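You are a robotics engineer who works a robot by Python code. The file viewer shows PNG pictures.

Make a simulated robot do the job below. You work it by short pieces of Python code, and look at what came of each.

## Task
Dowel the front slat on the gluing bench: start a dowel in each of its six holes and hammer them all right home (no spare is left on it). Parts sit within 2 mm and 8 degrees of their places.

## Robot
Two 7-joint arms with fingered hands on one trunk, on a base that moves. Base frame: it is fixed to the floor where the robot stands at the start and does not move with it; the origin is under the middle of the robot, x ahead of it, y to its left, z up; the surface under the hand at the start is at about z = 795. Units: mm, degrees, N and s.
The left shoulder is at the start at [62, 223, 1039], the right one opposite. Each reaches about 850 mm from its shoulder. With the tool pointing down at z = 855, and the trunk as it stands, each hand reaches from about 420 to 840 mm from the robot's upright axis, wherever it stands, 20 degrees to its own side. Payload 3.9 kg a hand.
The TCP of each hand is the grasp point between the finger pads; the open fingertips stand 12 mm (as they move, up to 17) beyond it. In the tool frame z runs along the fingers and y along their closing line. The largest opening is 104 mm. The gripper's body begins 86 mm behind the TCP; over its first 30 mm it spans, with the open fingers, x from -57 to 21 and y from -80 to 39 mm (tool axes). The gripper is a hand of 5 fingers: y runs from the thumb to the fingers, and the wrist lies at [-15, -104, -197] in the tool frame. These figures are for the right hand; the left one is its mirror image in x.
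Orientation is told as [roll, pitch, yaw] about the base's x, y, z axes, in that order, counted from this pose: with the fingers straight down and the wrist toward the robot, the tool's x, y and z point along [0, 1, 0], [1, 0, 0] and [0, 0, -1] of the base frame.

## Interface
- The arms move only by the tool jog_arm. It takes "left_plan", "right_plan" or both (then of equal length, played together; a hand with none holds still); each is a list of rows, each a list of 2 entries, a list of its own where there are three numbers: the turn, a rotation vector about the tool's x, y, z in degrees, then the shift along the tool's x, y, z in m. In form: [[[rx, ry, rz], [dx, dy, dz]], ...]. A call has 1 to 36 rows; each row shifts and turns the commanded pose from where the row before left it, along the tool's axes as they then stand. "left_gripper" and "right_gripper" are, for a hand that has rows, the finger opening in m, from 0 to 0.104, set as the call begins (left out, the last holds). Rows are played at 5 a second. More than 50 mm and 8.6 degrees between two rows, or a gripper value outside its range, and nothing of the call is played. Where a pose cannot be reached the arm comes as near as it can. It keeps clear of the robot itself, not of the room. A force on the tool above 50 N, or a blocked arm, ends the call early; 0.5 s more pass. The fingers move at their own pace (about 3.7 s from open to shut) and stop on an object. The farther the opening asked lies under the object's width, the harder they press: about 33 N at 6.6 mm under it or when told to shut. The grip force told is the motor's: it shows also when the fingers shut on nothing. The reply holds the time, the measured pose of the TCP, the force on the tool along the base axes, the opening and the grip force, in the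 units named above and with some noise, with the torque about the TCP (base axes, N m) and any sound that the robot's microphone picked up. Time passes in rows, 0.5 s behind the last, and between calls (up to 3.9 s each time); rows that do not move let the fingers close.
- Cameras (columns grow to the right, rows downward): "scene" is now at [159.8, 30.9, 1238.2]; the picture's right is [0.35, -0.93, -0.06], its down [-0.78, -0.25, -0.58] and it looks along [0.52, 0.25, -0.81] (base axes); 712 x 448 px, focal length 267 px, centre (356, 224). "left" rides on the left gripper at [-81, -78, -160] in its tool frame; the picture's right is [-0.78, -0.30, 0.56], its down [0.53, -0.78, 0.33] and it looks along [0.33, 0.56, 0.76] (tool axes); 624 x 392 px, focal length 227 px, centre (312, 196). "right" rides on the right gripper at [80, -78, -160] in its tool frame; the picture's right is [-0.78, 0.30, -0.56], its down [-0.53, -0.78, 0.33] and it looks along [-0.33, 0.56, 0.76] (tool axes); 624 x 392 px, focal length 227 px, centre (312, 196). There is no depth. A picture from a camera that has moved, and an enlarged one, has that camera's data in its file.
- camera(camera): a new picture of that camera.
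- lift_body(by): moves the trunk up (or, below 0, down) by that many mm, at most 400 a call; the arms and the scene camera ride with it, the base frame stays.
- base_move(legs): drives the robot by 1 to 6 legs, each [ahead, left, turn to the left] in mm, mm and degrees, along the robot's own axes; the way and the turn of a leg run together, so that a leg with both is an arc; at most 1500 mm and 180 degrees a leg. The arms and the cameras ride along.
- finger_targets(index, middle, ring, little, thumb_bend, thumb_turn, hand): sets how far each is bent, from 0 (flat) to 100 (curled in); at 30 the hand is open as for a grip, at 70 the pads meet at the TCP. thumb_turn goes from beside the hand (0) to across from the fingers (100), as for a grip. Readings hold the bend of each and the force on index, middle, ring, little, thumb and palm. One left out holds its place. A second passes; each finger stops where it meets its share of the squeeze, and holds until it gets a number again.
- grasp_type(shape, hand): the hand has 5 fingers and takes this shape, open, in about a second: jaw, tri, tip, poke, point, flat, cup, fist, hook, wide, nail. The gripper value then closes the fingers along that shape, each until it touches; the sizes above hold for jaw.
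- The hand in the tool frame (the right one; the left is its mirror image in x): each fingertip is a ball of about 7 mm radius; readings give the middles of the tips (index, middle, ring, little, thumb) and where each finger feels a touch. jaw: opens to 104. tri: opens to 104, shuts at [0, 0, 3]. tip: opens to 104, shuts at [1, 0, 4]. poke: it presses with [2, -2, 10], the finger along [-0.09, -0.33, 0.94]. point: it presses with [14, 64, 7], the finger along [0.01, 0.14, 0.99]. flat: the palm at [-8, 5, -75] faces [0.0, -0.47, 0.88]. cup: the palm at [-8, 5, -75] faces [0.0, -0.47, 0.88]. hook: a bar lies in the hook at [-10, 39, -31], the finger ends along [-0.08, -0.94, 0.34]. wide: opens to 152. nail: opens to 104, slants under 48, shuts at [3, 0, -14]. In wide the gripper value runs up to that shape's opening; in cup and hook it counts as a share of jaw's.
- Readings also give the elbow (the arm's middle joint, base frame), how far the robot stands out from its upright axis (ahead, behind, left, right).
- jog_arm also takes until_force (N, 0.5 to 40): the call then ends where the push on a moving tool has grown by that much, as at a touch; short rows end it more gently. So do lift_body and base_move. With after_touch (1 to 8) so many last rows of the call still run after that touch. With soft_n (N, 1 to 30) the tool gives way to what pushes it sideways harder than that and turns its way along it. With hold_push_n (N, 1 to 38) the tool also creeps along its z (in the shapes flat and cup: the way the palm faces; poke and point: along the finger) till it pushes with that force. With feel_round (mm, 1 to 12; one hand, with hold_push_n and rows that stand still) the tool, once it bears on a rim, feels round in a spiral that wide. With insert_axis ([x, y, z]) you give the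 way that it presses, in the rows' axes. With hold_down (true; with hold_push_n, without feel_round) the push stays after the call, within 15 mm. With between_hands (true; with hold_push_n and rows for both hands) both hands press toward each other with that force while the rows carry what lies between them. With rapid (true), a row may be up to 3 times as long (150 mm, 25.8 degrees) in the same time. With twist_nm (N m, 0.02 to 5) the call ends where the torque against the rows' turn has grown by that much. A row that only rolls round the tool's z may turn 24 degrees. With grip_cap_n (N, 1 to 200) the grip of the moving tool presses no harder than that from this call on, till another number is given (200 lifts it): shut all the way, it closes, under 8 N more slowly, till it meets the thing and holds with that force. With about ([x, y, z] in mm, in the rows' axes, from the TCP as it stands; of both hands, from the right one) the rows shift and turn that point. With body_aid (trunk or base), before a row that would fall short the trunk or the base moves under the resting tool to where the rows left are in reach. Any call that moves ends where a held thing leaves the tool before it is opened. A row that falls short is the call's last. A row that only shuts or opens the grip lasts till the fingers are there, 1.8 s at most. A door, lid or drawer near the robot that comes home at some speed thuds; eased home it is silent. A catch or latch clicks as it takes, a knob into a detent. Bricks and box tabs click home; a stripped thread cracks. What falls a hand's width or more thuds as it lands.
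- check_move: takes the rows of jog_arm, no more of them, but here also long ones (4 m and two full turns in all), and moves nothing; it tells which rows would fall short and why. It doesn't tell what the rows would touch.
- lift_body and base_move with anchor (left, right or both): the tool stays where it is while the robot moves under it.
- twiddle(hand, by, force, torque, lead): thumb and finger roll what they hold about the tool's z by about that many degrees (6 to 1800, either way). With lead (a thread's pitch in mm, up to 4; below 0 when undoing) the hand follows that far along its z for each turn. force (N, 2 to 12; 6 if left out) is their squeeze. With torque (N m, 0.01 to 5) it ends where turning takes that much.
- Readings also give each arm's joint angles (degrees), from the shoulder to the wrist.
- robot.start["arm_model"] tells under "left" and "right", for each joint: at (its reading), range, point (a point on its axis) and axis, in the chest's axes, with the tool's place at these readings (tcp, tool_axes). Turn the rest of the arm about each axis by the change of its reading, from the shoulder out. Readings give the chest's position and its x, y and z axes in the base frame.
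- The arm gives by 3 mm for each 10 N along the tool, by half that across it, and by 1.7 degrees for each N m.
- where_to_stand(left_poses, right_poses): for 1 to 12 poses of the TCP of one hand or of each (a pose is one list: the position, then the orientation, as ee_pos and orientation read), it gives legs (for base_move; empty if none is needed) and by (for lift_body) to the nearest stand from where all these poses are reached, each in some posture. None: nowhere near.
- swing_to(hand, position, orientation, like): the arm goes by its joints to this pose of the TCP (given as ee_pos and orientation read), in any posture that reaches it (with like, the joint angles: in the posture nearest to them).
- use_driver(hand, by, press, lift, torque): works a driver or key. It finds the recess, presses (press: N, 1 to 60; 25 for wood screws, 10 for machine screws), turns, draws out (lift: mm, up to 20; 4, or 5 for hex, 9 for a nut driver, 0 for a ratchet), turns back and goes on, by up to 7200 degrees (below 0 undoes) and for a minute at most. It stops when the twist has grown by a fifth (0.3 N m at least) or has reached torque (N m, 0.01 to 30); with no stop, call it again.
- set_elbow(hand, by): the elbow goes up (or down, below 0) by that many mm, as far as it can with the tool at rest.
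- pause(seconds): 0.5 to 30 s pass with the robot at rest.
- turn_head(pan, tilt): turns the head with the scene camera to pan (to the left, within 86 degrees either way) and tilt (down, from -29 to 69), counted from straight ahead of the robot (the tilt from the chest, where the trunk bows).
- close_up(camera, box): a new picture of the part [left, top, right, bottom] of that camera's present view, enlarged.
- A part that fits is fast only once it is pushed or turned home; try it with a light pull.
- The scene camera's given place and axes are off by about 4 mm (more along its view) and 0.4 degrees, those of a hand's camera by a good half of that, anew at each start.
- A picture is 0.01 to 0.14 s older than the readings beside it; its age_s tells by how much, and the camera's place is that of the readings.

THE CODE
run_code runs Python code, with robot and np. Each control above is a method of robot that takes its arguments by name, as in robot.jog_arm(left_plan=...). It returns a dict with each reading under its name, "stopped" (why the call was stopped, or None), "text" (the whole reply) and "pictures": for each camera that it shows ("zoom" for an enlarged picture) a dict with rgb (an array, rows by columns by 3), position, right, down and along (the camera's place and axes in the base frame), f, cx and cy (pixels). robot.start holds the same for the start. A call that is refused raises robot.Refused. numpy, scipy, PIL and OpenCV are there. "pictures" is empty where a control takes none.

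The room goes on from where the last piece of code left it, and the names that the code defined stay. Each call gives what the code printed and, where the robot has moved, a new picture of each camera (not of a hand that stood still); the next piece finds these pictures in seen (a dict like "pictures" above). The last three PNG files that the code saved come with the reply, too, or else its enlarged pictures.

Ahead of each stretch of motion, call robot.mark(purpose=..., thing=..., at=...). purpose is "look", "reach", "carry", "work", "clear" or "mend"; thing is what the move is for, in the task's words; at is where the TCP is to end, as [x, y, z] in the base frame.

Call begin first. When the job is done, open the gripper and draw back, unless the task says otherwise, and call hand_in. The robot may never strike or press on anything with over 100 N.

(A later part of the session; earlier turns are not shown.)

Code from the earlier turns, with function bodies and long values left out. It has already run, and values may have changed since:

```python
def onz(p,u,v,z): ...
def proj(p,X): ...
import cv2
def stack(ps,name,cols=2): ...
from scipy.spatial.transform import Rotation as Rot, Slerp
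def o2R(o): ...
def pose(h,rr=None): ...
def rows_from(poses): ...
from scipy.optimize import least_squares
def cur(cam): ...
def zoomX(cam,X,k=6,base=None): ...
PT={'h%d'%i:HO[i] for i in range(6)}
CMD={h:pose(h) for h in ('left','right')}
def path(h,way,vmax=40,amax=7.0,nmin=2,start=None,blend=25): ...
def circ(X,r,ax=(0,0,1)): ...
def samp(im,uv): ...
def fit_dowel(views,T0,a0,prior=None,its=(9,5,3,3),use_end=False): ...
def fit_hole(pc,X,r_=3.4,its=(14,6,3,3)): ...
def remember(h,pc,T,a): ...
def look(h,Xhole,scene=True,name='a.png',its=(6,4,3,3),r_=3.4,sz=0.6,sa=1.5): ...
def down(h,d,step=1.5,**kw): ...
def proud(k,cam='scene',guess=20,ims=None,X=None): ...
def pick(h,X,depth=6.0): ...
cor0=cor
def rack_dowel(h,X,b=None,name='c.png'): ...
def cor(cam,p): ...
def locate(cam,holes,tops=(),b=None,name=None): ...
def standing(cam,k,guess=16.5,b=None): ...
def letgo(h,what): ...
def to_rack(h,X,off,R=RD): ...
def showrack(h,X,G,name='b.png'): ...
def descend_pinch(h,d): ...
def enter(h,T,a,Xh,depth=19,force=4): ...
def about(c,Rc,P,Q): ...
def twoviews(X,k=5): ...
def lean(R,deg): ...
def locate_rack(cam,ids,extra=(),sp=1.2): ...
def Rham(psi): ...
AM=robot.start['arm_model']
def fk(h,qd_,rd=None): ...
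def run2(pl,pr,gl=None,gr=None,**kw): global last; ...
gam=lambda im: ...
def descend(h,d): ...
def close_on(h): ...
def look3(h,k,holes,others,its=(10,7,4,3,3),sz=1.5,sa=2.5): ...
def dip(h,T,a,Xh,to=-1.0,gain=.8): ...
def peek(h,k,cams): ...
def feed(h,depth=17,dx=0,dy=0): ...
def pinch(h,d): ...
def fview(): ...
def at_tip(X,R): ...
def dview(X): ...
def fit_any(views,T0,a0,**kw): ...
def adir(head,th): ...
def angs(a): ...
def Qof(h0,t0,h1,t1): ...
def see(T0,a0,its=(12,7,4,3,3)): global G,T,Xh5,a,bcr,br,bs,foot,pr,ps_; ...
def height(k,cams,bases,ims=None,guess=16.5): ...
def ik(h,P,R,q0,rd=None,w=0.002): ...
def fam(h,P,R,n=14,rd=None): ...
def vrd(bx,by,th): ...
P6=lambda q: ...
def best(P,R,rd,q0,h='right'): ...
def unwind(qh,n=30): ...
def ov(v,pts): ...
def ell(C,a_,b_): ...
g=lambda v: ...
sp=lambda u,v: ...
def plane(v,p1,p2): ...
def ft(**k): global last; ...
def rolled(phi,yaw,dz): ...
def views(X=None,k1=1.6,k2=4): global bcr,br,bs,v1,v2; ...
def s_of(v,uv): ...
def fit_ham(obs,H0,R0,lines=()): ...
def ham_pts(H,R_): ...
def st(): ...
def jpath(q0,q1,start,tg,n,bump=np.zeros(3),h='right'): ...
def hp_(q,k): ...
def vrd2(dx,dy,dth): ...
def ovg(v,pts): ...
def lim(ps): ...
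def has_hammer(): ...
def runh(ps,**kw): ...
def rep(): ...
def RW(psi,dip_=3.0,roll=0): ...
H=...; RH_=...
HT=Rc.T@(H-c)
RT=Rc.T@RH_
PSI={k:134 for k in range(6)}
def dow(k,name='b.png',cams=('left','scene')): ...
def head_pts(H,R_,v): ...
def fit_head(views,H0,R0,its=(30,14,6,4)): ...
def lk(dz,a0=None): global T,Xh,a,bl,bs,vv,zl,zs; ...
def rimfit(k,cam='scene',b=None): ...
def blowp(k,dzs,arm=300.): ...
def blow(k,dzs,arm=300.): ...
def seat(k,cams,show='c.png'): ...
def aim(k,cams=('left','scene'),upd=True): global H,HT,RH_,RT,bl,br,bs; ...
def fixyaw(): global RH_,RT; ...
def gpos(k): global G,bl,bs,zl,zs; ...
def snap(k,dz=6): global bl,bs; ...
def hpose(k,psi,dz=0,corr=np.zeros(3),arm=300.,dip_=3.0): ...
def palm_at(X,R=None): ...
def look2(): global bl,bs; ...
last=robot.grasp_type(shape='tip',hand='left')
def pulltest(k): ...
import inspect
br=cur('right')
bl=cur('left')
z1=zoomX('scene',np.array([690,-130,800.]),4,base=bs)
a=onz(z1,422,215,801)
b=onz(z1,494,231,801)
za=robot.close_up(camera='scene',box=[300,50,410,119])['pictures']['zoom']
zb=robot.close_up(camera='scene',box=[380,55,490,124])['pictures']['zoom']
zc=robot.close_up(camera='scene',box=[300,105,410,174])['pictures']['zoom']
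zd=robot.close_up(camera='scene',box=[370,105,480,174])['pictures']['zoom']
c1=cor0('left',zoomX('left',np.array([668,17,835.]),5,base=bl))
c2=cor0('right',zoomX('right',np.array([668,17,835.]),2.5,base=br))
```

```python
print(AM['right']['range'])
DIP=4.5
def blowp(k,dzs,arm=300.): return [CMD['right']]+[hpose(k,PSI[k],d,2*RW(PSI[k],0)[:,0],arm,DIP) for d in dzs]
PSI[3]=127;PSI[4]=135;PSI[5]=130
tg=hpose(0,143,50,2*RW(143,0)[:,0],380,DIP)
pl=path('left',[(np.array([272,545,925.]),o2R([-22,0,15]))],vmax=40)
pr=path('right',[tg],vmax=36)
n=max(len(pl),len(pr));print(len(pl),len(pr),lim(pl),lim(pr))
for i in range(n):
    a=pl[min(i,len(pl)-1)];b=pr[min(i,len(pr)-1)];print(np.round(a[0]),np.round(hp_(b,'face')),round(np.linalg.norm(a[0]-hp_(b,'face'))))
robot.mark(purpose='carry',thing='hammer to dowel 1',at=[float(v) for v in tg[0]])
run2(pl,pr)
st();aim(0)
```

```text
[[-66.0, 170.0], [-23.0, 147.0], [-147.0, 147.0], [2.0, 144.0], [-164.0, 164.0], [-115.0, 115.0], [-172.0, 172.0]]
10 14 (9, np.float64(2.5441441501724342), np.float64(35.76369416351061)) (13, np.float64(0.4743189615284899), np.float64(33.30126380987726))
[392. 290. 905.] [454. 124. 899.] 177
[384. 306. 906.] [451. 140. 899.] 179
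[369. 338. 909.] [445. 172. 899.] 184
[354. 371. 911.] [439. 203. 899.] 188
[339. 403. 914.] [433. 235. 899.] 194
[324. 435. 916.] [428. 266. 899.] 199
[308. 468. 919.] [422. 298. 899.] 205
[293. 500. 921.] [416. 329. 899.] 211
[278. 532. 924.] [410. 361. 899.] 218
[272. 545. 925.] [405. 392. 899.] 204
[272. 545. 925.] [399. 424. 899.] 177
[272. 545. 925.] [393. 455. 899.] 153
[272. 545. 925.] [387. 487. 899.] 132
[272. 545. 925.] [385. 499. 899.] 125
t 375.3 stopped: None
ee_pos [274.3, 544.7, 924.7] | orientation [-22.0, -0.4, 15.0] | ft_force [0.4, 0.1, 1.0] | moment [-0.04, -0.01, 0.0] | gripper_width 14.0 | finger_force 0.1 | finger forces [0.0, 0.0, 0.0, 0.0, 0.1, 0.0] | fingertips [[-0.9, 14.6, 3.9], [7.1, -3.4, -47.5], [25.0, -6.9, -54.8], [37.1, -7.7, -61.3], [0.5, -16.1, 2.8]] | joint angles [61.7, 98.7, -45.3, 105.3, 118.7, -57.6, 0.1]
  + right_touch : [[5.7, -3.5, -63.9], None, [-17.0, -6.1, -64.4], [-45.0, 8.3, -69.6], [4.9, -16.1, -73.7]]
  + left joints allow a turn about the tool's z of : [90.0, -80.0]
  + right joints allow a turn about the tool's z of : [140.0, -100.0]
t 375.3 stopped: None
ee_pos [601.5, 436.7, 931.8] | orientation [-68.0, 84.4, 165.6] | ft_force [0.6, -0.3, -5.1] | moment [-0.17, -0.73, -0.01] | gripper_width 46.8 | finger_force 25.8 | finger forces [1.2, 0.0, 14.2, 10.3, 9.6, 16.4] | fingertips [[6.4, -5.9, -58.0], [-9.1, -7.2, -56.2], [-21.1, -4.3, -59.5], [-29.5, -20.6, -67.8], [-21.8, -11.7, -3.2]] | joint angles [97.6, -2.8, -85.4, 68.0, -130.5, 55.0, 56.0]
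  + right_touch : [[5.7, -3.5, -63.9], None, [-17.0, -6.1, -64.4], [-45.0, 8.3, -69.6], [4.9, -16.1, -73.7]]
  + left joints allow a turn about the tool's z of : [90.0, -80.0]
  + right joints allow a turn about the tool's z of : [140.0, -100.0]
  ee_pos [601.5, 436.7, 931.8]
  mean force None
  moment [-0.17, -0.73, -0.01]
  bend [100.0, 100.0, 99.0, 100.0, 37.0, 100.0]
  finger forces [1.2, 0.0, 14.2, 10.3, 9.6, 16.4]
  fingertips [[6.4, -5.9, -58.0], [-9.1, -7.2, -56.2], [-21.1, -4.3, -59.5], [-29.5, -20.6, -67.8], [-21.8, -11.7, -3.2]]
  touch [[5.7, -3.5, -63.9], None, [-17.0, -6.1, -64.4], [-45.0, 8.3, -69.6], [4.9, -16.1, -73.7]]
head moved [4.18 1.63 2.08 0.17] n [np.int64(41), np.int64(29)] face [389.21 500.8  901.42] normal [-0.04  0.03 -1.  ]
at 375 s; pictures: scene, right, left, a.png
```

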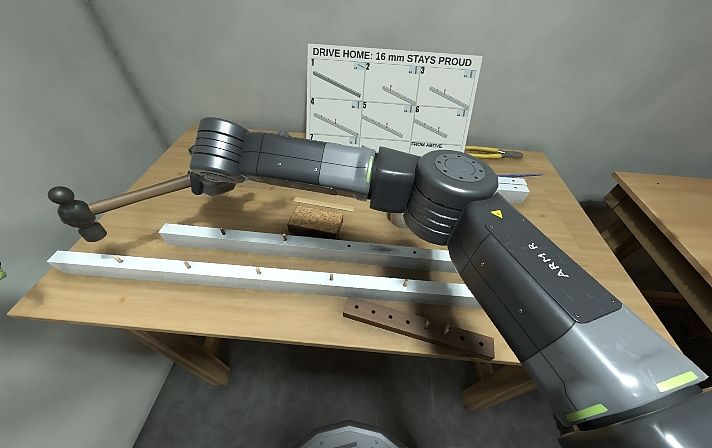

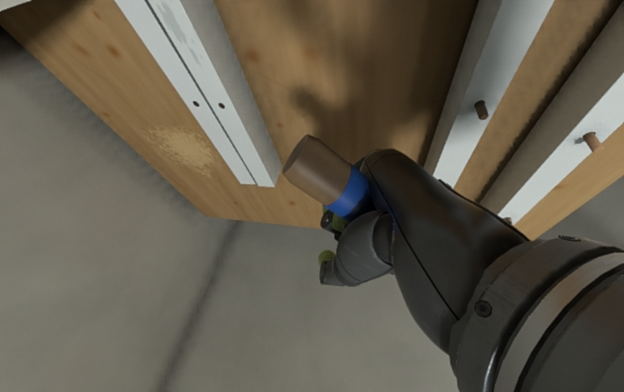

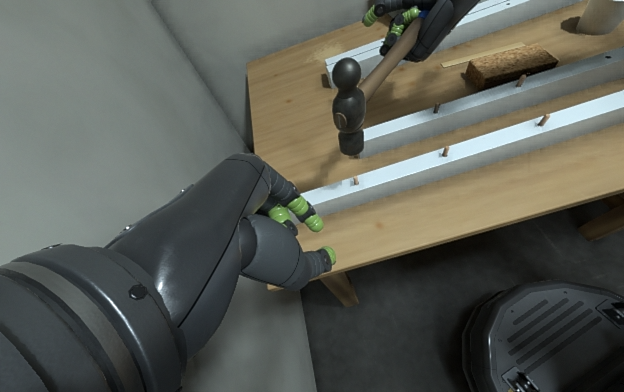

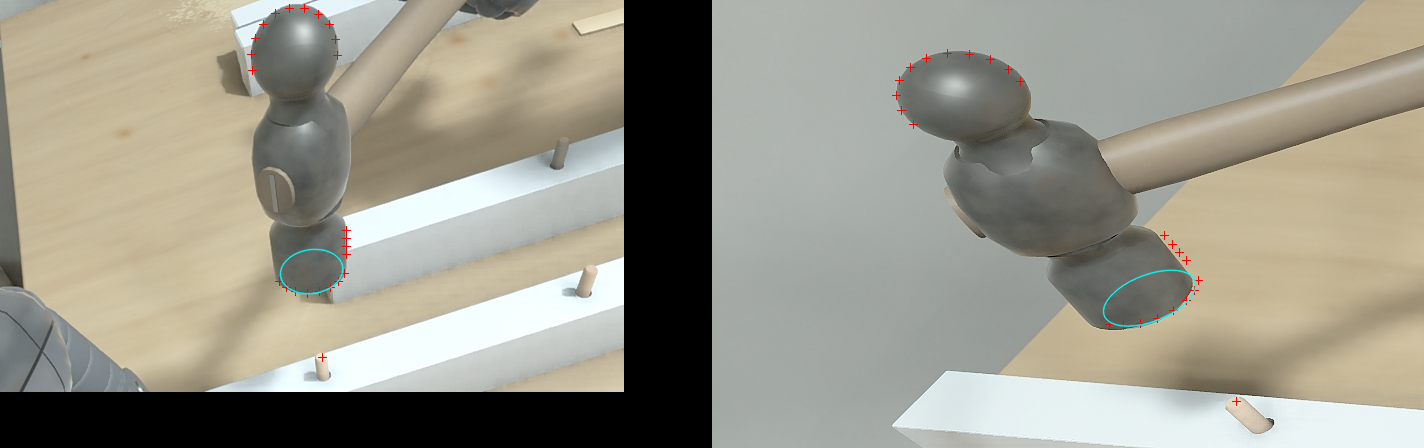

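```python
FIRM2=[85,140,185,185,105,-65,10,110,185,185,105,-65,-5,35,55]
ps=blowp(0,FIRM2,380);print(lim(ps));print(robot.check_move(right_plan=rows_from(ps))['text'][:200])
print('lowest knuckle (commanded)',[np.round(ps[6][0]+ps[6][1]@np.array(v)) for v in ([10,41,-50],[-45,41,-60],[-20,41,-25])])
blow(0,FIRM2,380);st();aim(0)
```

```text
(15, np.float64(25.632092896161414), np.float64(83.24365607971592))
every row is in reach
right fingertips at the last pose, as now bent (base frame): [[569.0, 384.0, 937.0], [557.0, 394.0, 941.0], [546.0, 399.0, 939.0], [536.0, 396.0, 956.0], [579.0, 445.0, 945.0]]
lowest knuckle (commanded) [array([569., 394., 838.]), array([520., 418., 826.]), array([560., 432., 830.])]
t 378.8 stopped: None
ee_pos [598.0, 434.6, 932.5] | orientation [-72.9, 84.2, 160.8] | ft_force [0.3, -0.2, -4.6] | moment [-0.16, -0.8, 0.0] | gripper_width 46.4 | finger_force 24.6 | finger forces [0.3, 0.1, 12.9, 7.8, 11.9, 16.6] | fingertips [[5.0, -5.1, -57.9], [-9.1, -7.2, -56.2], [-21.7, -1.1, -59.7], [-29.6, -19.9, -68.9], [-21.8, -11.7, -3.2]] | joint angles [98.1, -2.0, -85.8, 69.9, -130.7, 55.0, 57.4]
  + right_touch : [[5.5, -3.8, -64.2], None, [-18.8, -3.9, -65.1], [-45.5, 9.3, -72.6], [6.1, -15.3, -77.5]]
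  + right joints allow a turn about the tool's z of : [130.0, -100.0]
['time_s: 378.8']
  ee_pos [598.0, 434.6, 932.5]
  mean force None
  moment [-0.16, -0.8, 0.0]
  bend [100.0, 100.0, 99.0, 100.0, 37.0, 100.0]
  finger forces [0.3, 0.1, 12.9, 7.8, 11.9, 16.6]
  fingertips [[5.0, -5.1, -57.9], [-9.1, -7.2, -56.2], [-21.7, -1.1, -59.7], [-29.6, -19.9, -68.9], [-21.8, -11.7, -3.2]]
  touch [[5.5, -3.8, -64.2], None, [-18.8, -3.9, -65.1], [-45.5, 9.3, -72.6], [6.1, -15.3, -77.5]]
head moved [  0.91  -6.21   0.07 -11.39] n [np.int64(41), np.int64(27)] face [392.49 501.14 905.79] normal [ 0.07  0.2  -0.98]
at 379 s; pictures: scene, right, a.png
```

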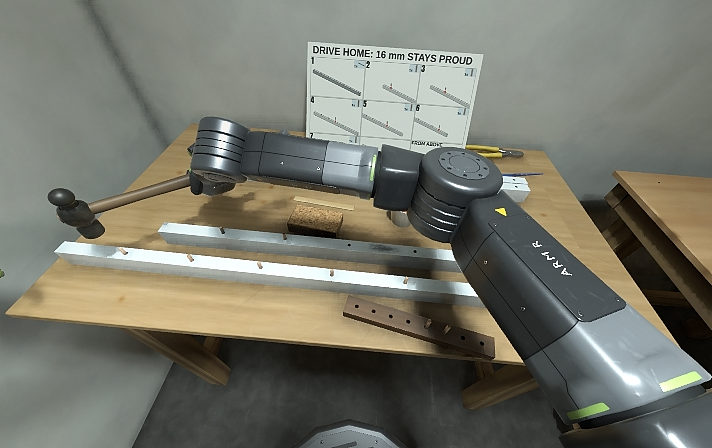

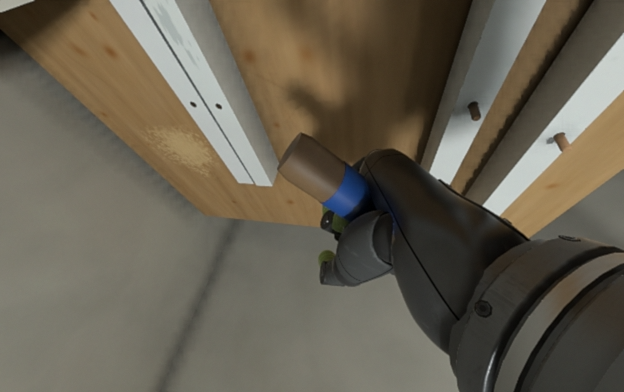

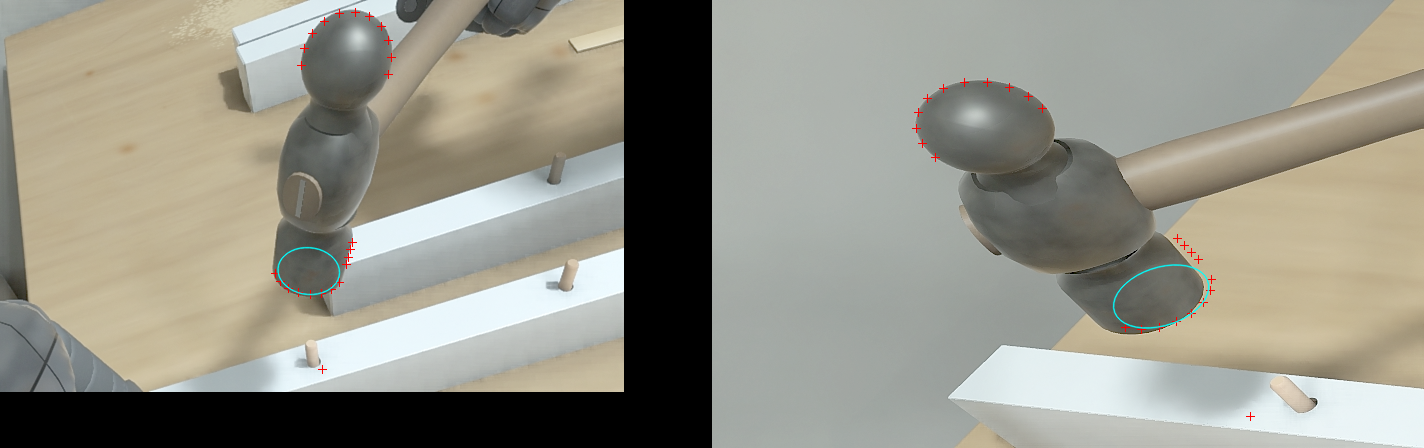

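```python
bs=cur('scene');bl=cur('left');br=cur('right')
zz=[cor0('scene',zoomX('scene',PT['h%d'%k]+[5,0,6],6,base=bs)) for k in range(6)]
stack([ovg(z,[PT['h%d'%k],PT['h%d'%k]+[0,0,16]]) for k,z in enumerate(zz)],'a.png',2)
```

```text
at 379 s; pictures: a.png
```

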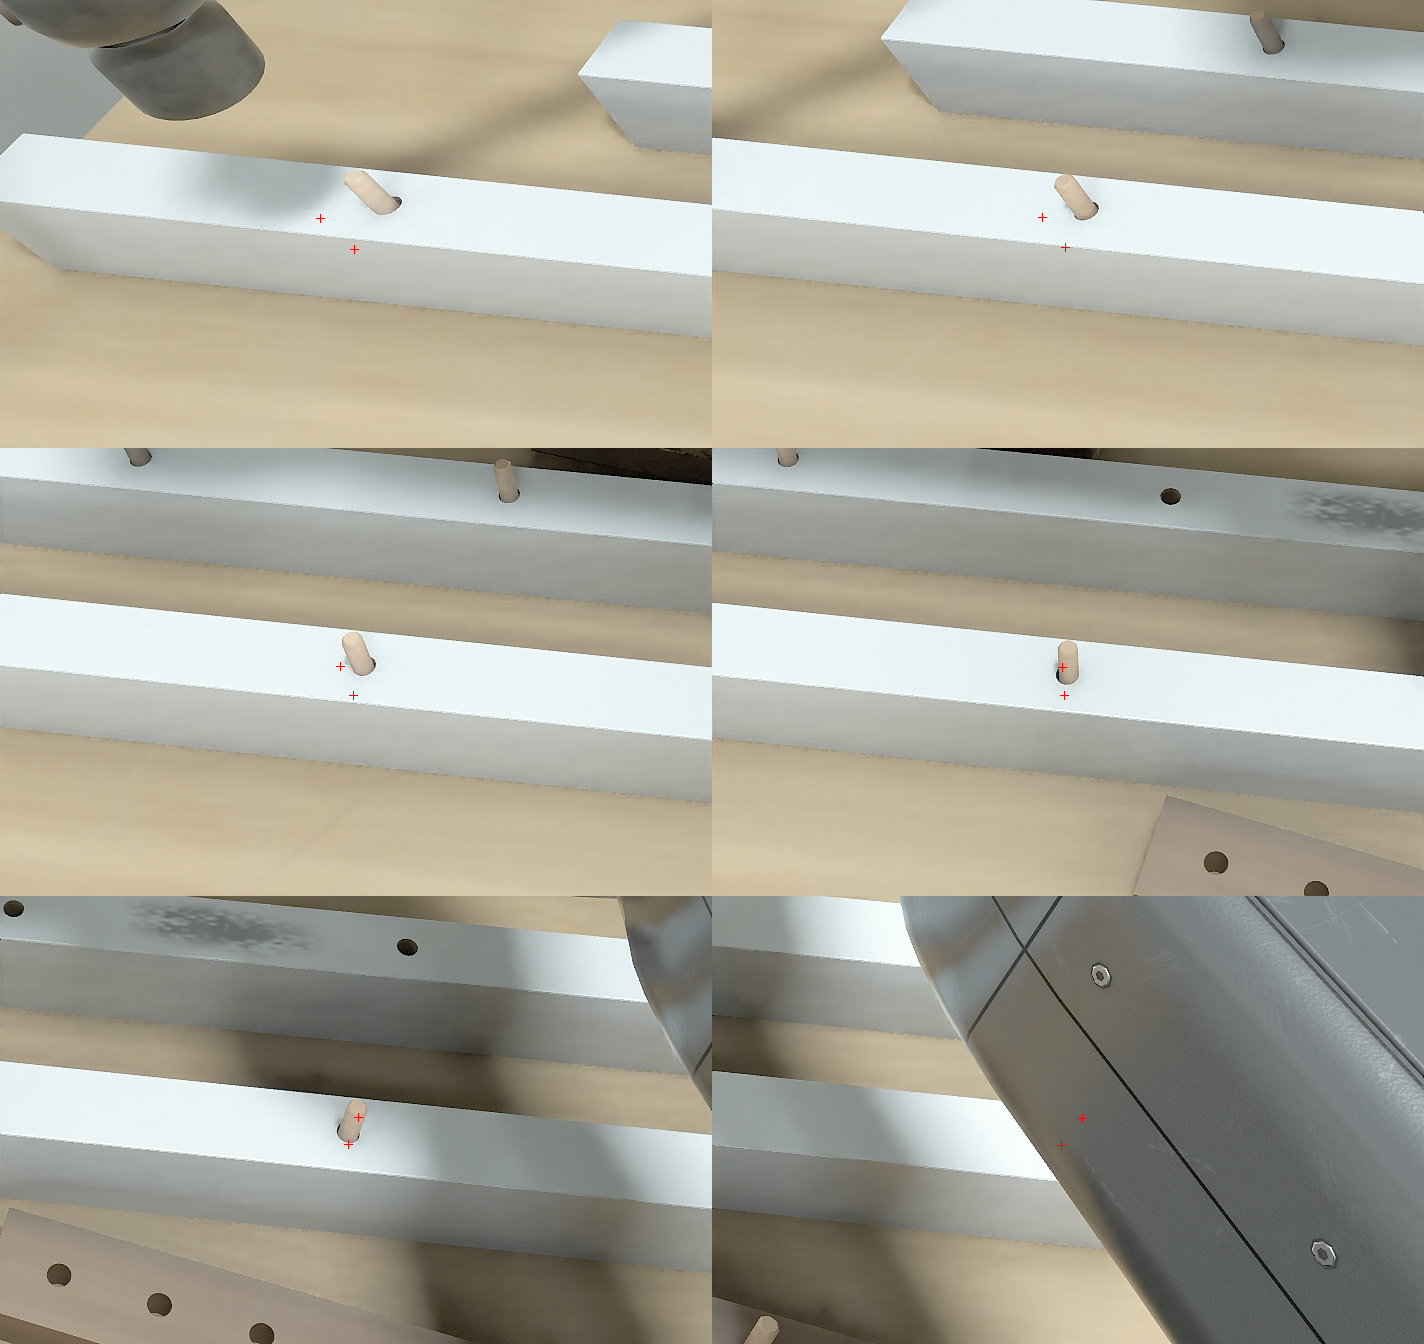

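```python
old={k:PT['h%d'%k].copy() for k in range(6)}
new={}
for k,uv in enumerate([(388,205),(374,210),(363,217),(354,227),(348,236)]):
    X=onz(zz[k],*uv,834.);Xc,n,_=fit_hole(zz[k],X,its=(6,4,3,3));new[k]=Xc;print(k,Xc,Xc-old[k],n)
def slat_update(new):
    ks=sorted(new);A=np.array([PT['h%d'%k][:2] for k in ks]);B=np.array([new[k][:2] for k in ks])
    a=A-A.mean(0);b=B-B.mean(0);th=np.arctan2((a[:,0]*b[:,1]-a[:,1]*b[:,0]).sum(),(a*b).sum())
    Q=np.array([[np.cos(th),-np.sin(th)],[np.sin(th),np.cos(th)]])
    for k in range(6): PT['h%d'%k]=np.r_[Q@(PT['h%d'%k][:2]-A.mean(0))+B.mean(0),834.]
    print('turn',np.degrees(th),'resid',[np.round(new[k]-PT['h%d'%k],1)[:2] for k in ks])
slat_update(new)
print({k:np.round(PT['h%d'%k],1) for k in range(6)})
ims=seat(0,('left','scene'),None)+seat(1,('left','scene'),None)
stack(ims,'a.png',2)
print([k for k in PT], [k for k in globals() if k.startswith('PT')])
```

```text
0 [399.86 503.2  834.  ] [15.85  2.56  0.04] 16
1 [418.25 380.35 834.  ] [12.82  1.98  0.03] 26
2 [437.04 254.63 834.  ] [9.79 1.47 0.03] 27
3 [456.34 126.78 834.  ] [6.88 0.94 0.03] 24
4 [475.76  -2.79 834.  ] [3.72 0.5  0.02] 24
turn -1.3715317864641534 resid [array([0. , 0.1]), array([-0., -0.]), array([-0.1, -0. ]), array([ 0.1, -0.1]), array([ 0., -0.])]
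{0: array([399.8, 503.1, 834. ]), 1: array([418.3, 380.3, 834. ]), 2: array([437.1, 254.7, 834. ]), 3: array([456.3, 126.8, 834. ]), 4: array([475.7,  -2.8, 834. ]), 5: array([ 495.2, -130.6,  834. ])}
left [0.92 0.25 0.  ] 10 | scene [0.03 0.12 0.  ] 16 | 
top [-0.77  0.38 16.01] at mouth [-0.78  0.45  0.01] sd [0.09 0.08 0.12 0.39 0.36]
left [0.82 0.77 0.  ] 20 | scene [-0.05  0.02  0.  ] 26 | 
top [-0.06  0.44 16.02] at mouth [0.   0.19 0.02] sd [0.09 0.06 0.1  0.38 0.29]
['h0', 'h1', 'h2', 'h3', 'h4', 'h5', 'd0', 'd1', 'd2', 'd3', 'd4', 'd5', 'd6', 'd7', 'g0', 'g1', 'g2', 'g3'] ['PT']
at 379 s; pictures: a.png
```

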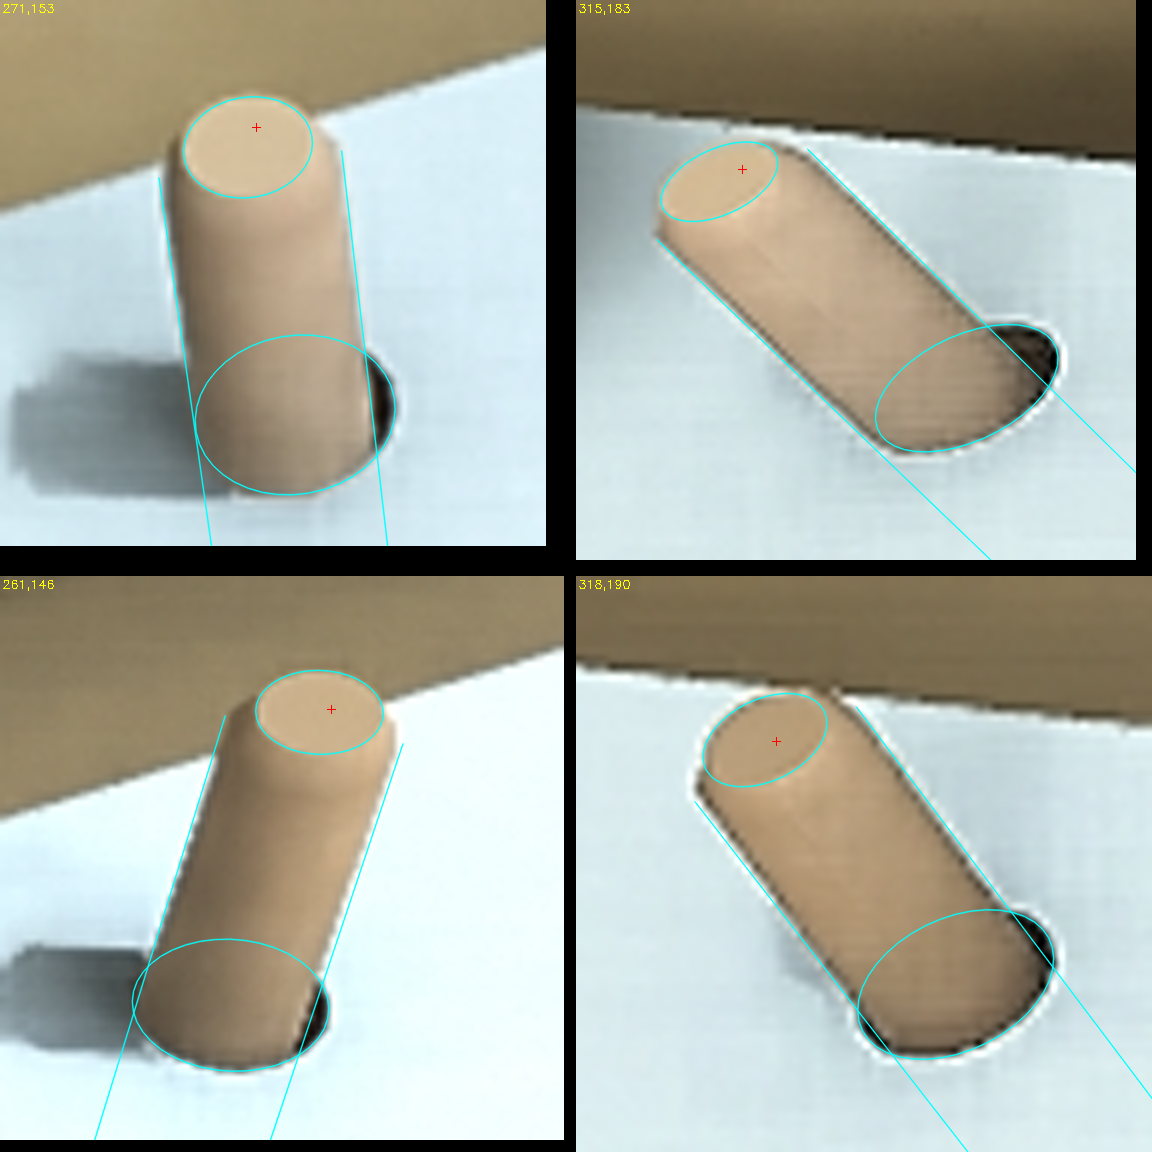

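```python
fixyaw();aim(0);fixyaw();aim(0)
vr=cor0('right',zoomX('right',H-235*RH_[:,0],3,base=br));vs=cor0('scene',zoomX('scene',H-80*RH_[:,0],3,base=bs));vl=cor0('left',zoomX('left',H-60*RH_[:,0],2,base=bl))
stack([ovg(v,ham_pts(H,RH_)) for v in (vr,vs,vl)],'b.png',2)
print(HT,RT)
```

```text
axis turned [ 0.08 -0.03  1.12]
head moved [ 0.45 -0.95 -1.36  0.17] n [np.int64(40), np.int64(27)] face [392.51 501.32 905.34] normal [ 0.07  0.2  -0.99]
axis turned [-0.14 -0.21  0.12]
head moved [ 0.69 -1.03 -1.36  0.05] n [np.int64(39), np.int64(25)] face [393.17 501.27 904.89] normal [ 0.08  0.2  -0.99]
[-202.39   -4.85  -77.33] [[-1.02  0.04  0.02]
 [ 0.02  0.99  0.2 ]
 [ 0.01  0.23 -0.97]]
at 379 s; pictures: a.png, b.png
```

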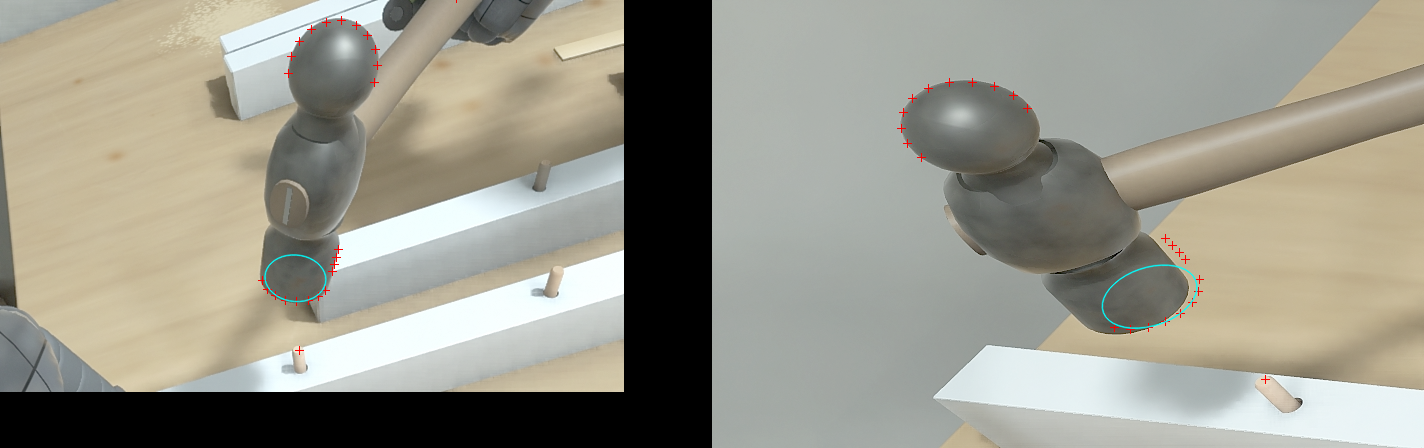

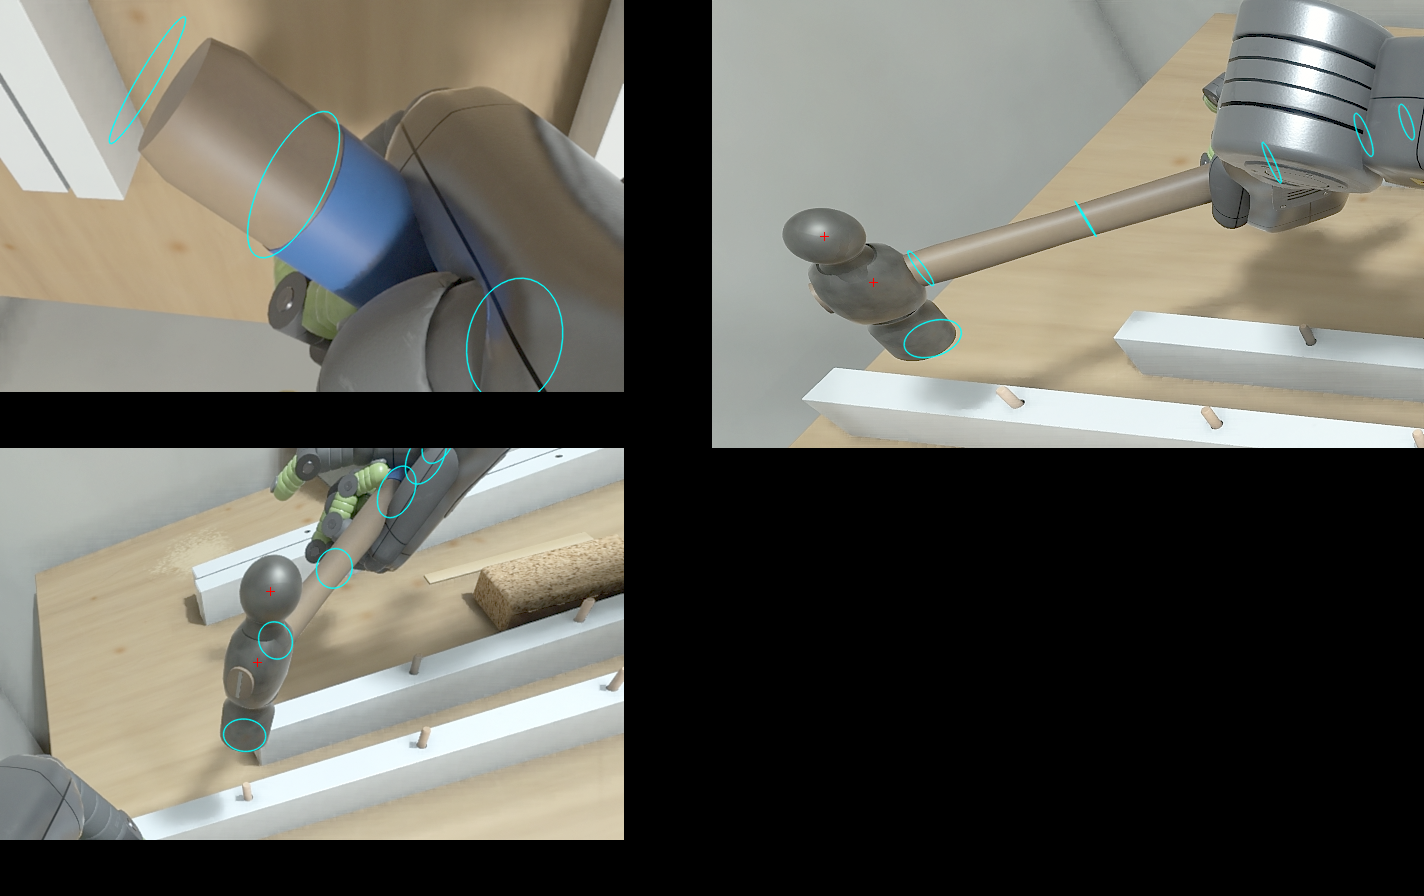

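```python
def orth(M_):
    U,_,Vt=np.linalg.svd(M_);return U@Vt
print(np.linalg.svd(CMD['right'][1])[1],np.linalg.svd(RT)[1],CMD['right'][0],pose('right')[0],np.degrees(Rot.from_matrix(orth(CMD['right'][1]).T@pose('right')[1]).as_rotvec()))
CMD['right']=(CMD['right'][0],orth(CMD['right'][1]));RH_=orth(RH_);RT=CMD['right'][1].T@RH_;HT=CMD['right'][1].T@(H-CMD['right'][0])
_aim=aim
def aim(k,cams=('left','scene'),upd=True):
    global RT,RH_
    CMD['right']=(CMD['right'][0],orth(CMD['right'][1]));RT=orth(RT)
    _aim(k,cams,upd);RT=orth(RT);RH_=orth(RH_)
aim(0);aim(0)
vr=cor0('right',zoomX('right',H-235*RH_[:,0],3,base=br));vs=cor0('scene',zoomX('scene',H-80*RH_[:,0],3,base=bs));vl=cor0('left',zoomX('left',H-60*RH_[:,0],2,base=bl))
stack([ovg(v,ham_pts(H,RH_)) for v in (vr,vs,vl)],'b.png',2)
print(HT,RT)
```

```text
[1. 1. 1.] [1.03 1.02 0.98] [597.05 436.29 930.6 ] [598.  434.6 932.5] [-0.69  0.43  0.25]
head moved [-0.47 -0.03  0.42 -0.26] n [np.int64(41), np.int64(27)] face [392.13 501.12 906.08] normal [ 0.07  0.2  -0.98]
head moved [-0.02  0.   -0.02  0.  ] n [np.int64(41), np.int64(27)] face [392.11 501.12 906.06] normal [ 0.07  0.2  -0.98]
[-202.29   -4.66  -77.93] [[-1.    0.03  0.01]
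 [ 0.03  0.98  0.22]
 [-0.    0.22 -0.98]]
at 379 s; pictures: a.png, b.png
```

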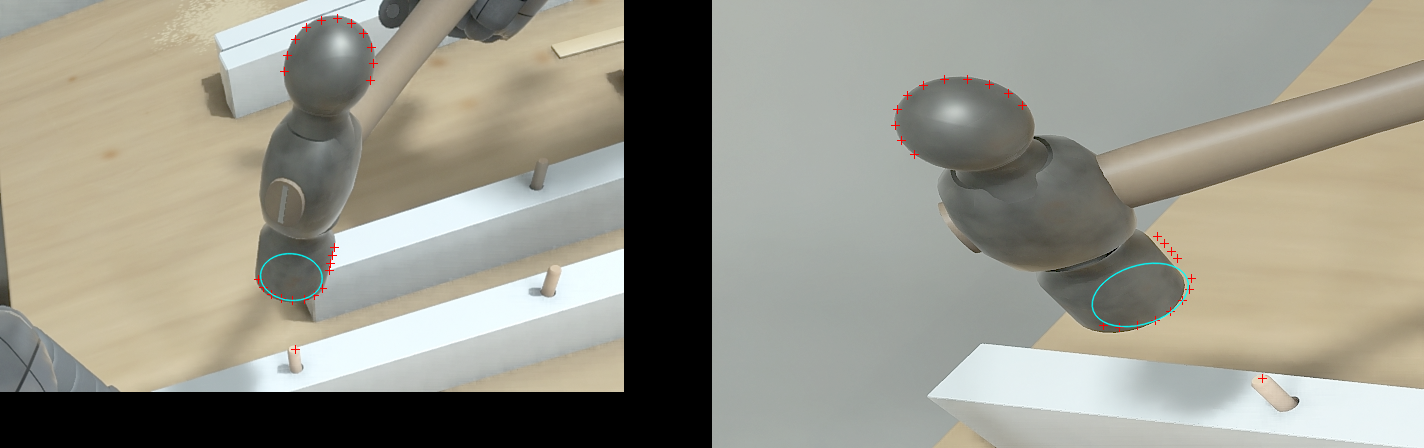

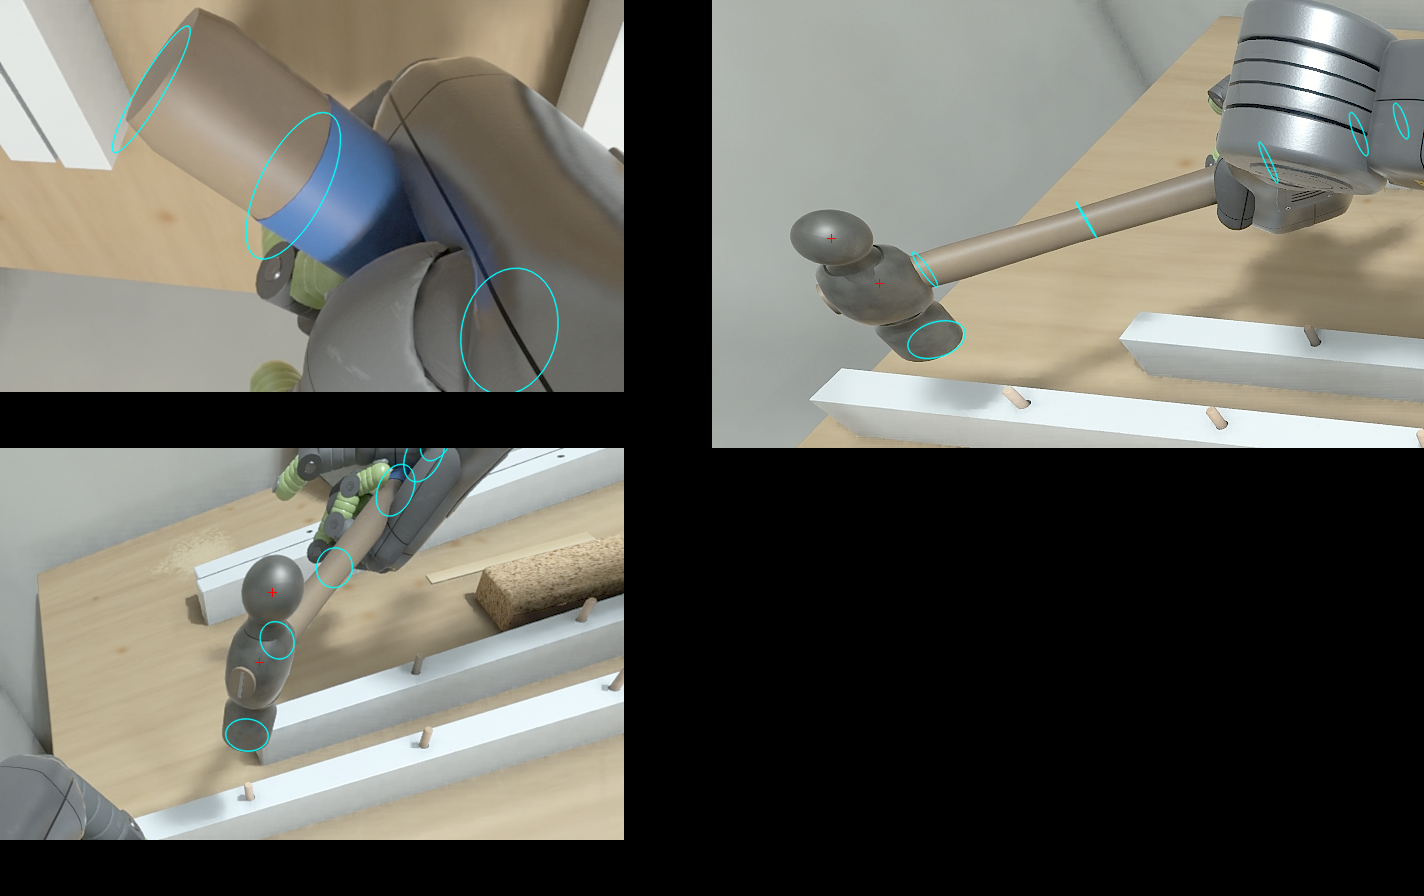

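```python
DIP=3.0
def cr(k): return 3.0*RW(PSI[k],0)[:,0]
def blowp(k,dzs,arm=300.): return [CMD['right']]+[hpose(k,PSI[k],d,cr(k),arm,DIP) for d in dzs]
q0=np.array(last['right_joint angles'])
for k in range(6):
    for dz in (165,0,-45):
        P=hpose(k,PSI[k],dz,cr(k),300,DIP);q,e=best(P[0],P[1],None,q0)
        kn=[P[0]+P[1]@np.array(v) for v in ([10,41,-50],[-45,41,-60],[-20,41,-25],[-20,39,-100],[-15,-104,-197])]
        print(k,PSI[k],dz,np.round(q),round(e,1),np.round(kn).astype(int).tolist())
    q0=q
```

```text
0 143 165 [  92.   -0.  -69.   58. -105.   54.   38.] 0.0 [[588, 381, 900], [545, 402, 930], [580, 418, 911], [543, 354, 927], [572, 253, 1063]]
0 143 0 [  97.  -11.  -87.   55. -123.   61.   45.] 0.0 [[575, 390, 855], [526, 416, 855], [566, 428, 849], [522, 370, 867], [484, 319, 1027]]
0 143 -45 [  97.  -14.  -92.   52. -127.   63.   45.] 0.0 [[575, 390, 841], [526, 416, 834], [568, 427, 831], [521, 371, 849], [464, 334, 1007]]
1 140 165 [  90.   25.  -71.   89. -106.   56.   50.] 0.0 [[599, 249, 900], [558, 271, 930], [593, 286, 911], [553, 224, 927], [577, 121, 1063]]
1 140 0 [  98.   14.  -90.   90. -127.   67.   59.] 0.0 [[587, 258, 855], [539, 287, 855], [581, 296, 849], [533, 241, 867], [492, 192, 1027]]
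1 140 -45 [  98.   11.  -92.   89. -132.   72.   59.] 0.0 [[588, 258, 841], [540, 286, 834], [582, 295, 831], [532, 242, 849], [473, 208, 1007]]
2 140 165 [ 88.  46. -70. 103. -96.  54.  42.] 0.0 [[618, 123, 900], [577, 146, 930], [612, 160, 911], [572, 99, 927], [596, -5, 1063]]
2 140 0 [  97.   36.  -89.  110. -126.   66.   57.] 0.0 [[606, 133, 855], [558, 161, 855], [599, 171, 849], [552, 116, 867], [511, 66, 1027]]
2 140 -45 [  98.   33.  -93.  111. -133.   71.   58.] 0.0 [[607, 133, 841], [559, 161, 834], [601, 170, 831], [551, 116, 849], [492, 83, 1007]]
3 127 165 [ 96.  78. -81. 122. -92.  46.  47.] 0.0 [[603, -42, 900], [568, -11, 930], [606, -5, 911], [553, -55, 927], [552, -161, 1063]]
3 127 0 [  98.   63.  -91.  132. -129.   70.   64.] 0.0 [[594, -30, 855], [553, 9, 855], [596, 9, 849], [537, -34, 867], [486, -73, 1027]]
3 127 -45 [  97.   58.  -94.  132. -137.   77.   66.] 0.0 [[594, -30, 841], [554, 8, 834], [597, 7, 831], [536, -33, 849], [471, -53, 1007]]
4 135 165 [100.  88. -86. 108. -61.  53.   3.] 0.0 [[645, -150, 900], [605, -124, 930], [642, -112, 911], [597, -170, 927], [611, -275, 1063]]
4 135 0 [  99.   86.  -92.  127. -112.   51.   29.] 0.0 [[634, -139, 855], [588, -106, 855], [630, -101, 849], [578, -151, 867], [533, -197, 1027]]
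4 135 -45 [  97.   83.  -94.  130. -126.   55.   36.] 0.0 [[634, -139, 841], [589, -107, 834], [631, -102, 831], [577, -150, 849], [515, -179, 1007]]
5 130 165 [115. 101. -98.  97. -54.  66. -13.] 0.0 [[651, -292, 900], [614, -262, 930], [651, -254, 911], [601, -308, 927], [606, -413, 1063]]
5 130 0 [102. 105. -94. 121. -94.  47.   2.] 0.0 [[641, -280, 855], [598, -244, 855], [641, -241, 849], [584, -287, 867], [536, -329, 1027]]
5 130 -45 [  97.  105.  -94.  125. -111.   44.   11.] 0.0 [[641, -280, 841], [599, -244, 834], [642, -243, 831], [583, -287, 849], [519, -310, 1007]]
at 379 s; pictures: none, as the robot has not moved
```

```python
DIP=5.0;PSI[1]=145;PSI[5]=128
SW=[85,125,155,155,85,-40,-10,30,55]
def check(k,cams=('left','scene')):
    new={}
    for j in range(6):
        z=cor0('scene',zoomX('scene',PT['h%d'%j]+[0,0,6],6,base=bs))
        try:
            Xc,n,_=fit_hole(z,PT['h%d'%j],its=(12,6,3,3))
            if n>=14: new[j]=Xc
        except Exception as e: pass
    print('slat moved',{j:np.round(new[j]-PT['h%d'%j],1)[:2].tolist() for j in new})
    return new
ps=blowp(0,SW);print(lim(ps));assert robot.check_move(right_plan=rows_from(ps))['text'].startswith('every')
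blow(0,SW);aim(0);new=check(0)
```

```text
(9, np.float64(23.873241463784307), np.float64(44.83230390118804))
t 381.3 stopped: None
ee_pos [606.9, 436.9, 908.6] | orientation [-30.0, 74.7, -157.3] | ft_force [0.2, 0.5, -4.7] | moment [-0.2, -0.73, -0.02] | gripper_width 46.2 | finger_force 22.1 | finger forces [0.2, 0.0, 10.2, 8.7, 11.2, 13.6] | fingertips [[6.1, -6.5, -58.9], [-9.1, -7.2, -56.2], [-22.2, 0.5, -60.3], [-29.0, -19.7, -67.8], [-21.8, -11.7, -3.2]] | joint angles [100.7, -6.4, -87.2, 57.7, -112.6, 57.6, 46.3]
  + right_touch : [None, None, [-20.0, -3.0, -65.3], [-45.1, 9.0, -71.9], [5.3, -16.1, -77.2]]
  + right joints allow a turn about the tool's z of : [140.0, -130.0]
['time_s: 381.3']
head moved [-2.82  2.52 -0.16 -2.26] n [np.int64(40), np.int64(21)] face [399.82 505.98 904.57] normal [-0.05  0.09 -0.99]
slat moved {0: [-0.1, 0.0], 1: [-0.1, 0.1], 2: [-0.1, 0.1], 3: [0.0, 0.1], 4: [-0.1, 0.1]}
at 381 s; pictures: scene, right, a.png
```

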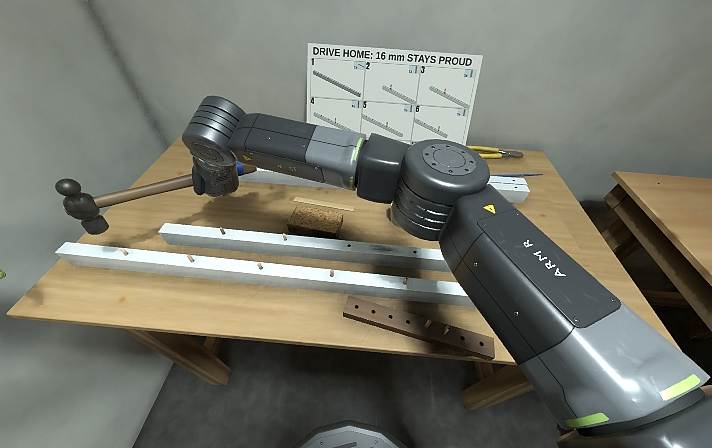

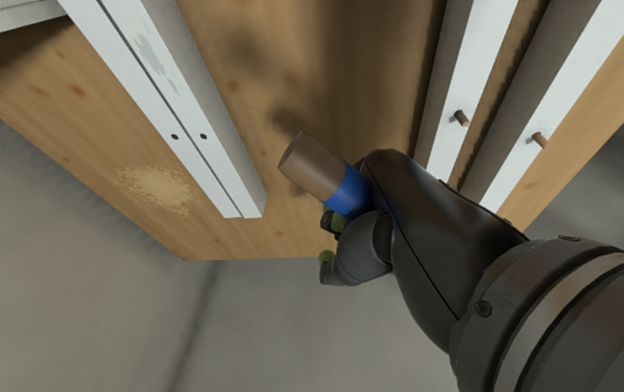

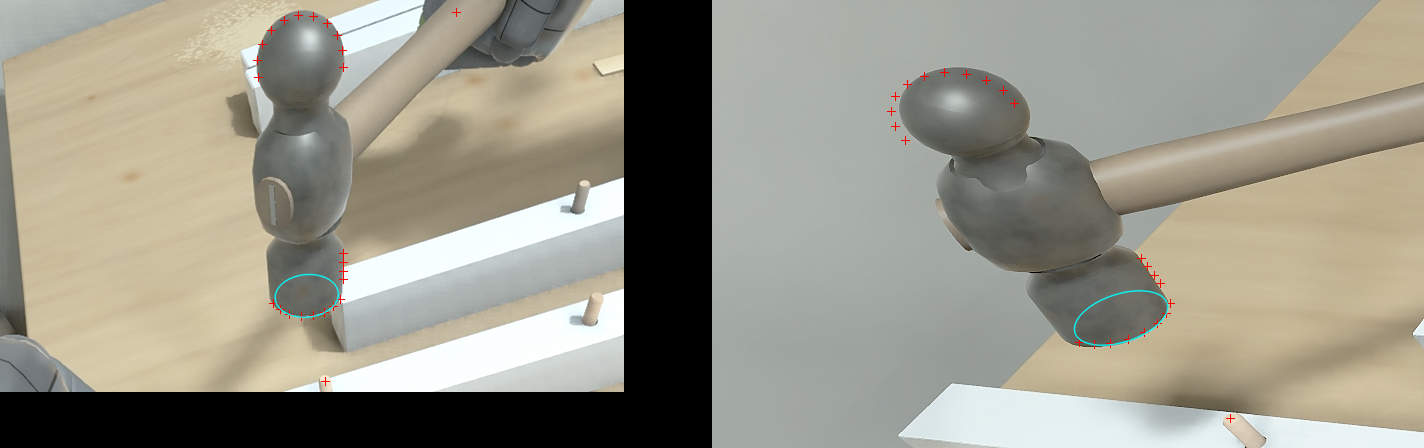

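```python
def fit_head(views,H0,R0,its=(30,14,6,4)):
    x=np.zeros(6);p,R=pose('right');g=p+R@[-13.2,-5.9,-77.5]
    mk=lambda x:(H0+x[:3],R0@Rot.from_rotvec(x[3:],degrees=True).as_matrix())
    for rng_ in (30,20,14,10,7,5):
        M=[]
        for v in views:
            im=np.log(cv2.GaussianBlur(v['rgb'].astype(np.float32),(0,0),1.0)+10)
            P,C=head_pts(*mk(x),v);uv=proj(v,P);n=uv-proj(v,C);n/=np.linalg.norm(n,axis=1)[:,None]
            ds=np.arange(-rng_,rng_+.01,.5);Q=uv[:,None]+ds[None,:,None]*n[:,None]
            ci=samp(im,Q-2*n[:,None]).mean(-1);co=samp(im,Q+2*n[:,None]).mean(-1);gr=np.minimum(co-ci,.6+.1*(co-ci))*(ci<np.log(135))
            j=gr.argmax(1);ar=np.arange(len(j));q=Q[ar,j];Hh,Ww=v['rgb'].shape[:2]
            ok=(gr[ar,j]>.15)&(j>0)&(j<len(ds)-1)&(q[:,0]>4)&(q[:,0]<Ww-4)&(q[:,1]>4)&(q[:,1]<Hh-4)
            M.append((v,ok,q,n))
        def f(x):
            H_,R_=mk(x)
            return np.concatenate([((proj(v,head_pts(H_,R_,v)[0])-q)*n).sum(1)[ok]/2 for v,ok,q,n in M]+[x/[8,8,5,6,6,6],(R_.T@(g-H_))[1:]/2.5])
        x=least_squares(f,x,loss='soft_l1').x
    return (*mk(x),x,M)
aim(0);seat(0,('left','scene'));print(HT,RT)
```

```text
head moved [ 0.78 -0.2   0.01  1.23  0.83 -2.04] n [np.int64(46), np.int64(46)] face [398.53 506.   904.75] normal [-0.09  0.09 -0.99]
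left [0.94 0.46 0.  ] 14 | scene [-0.08  0.02  0.  ] 17 | 
top [-0.11 -0.46 16.05] at mouth [-0.04 -0.41  0.05] sd [0.09 0.08 0.12 0.44 0.35]
[-205.28   -4.27  -77.23] [[-1.   -0.01 -0.  ]
 [-0.01  0.97  0.23]
 [ 0.    0.23 -0.97]]
at 381 s; pictures: a.png, c.png
```

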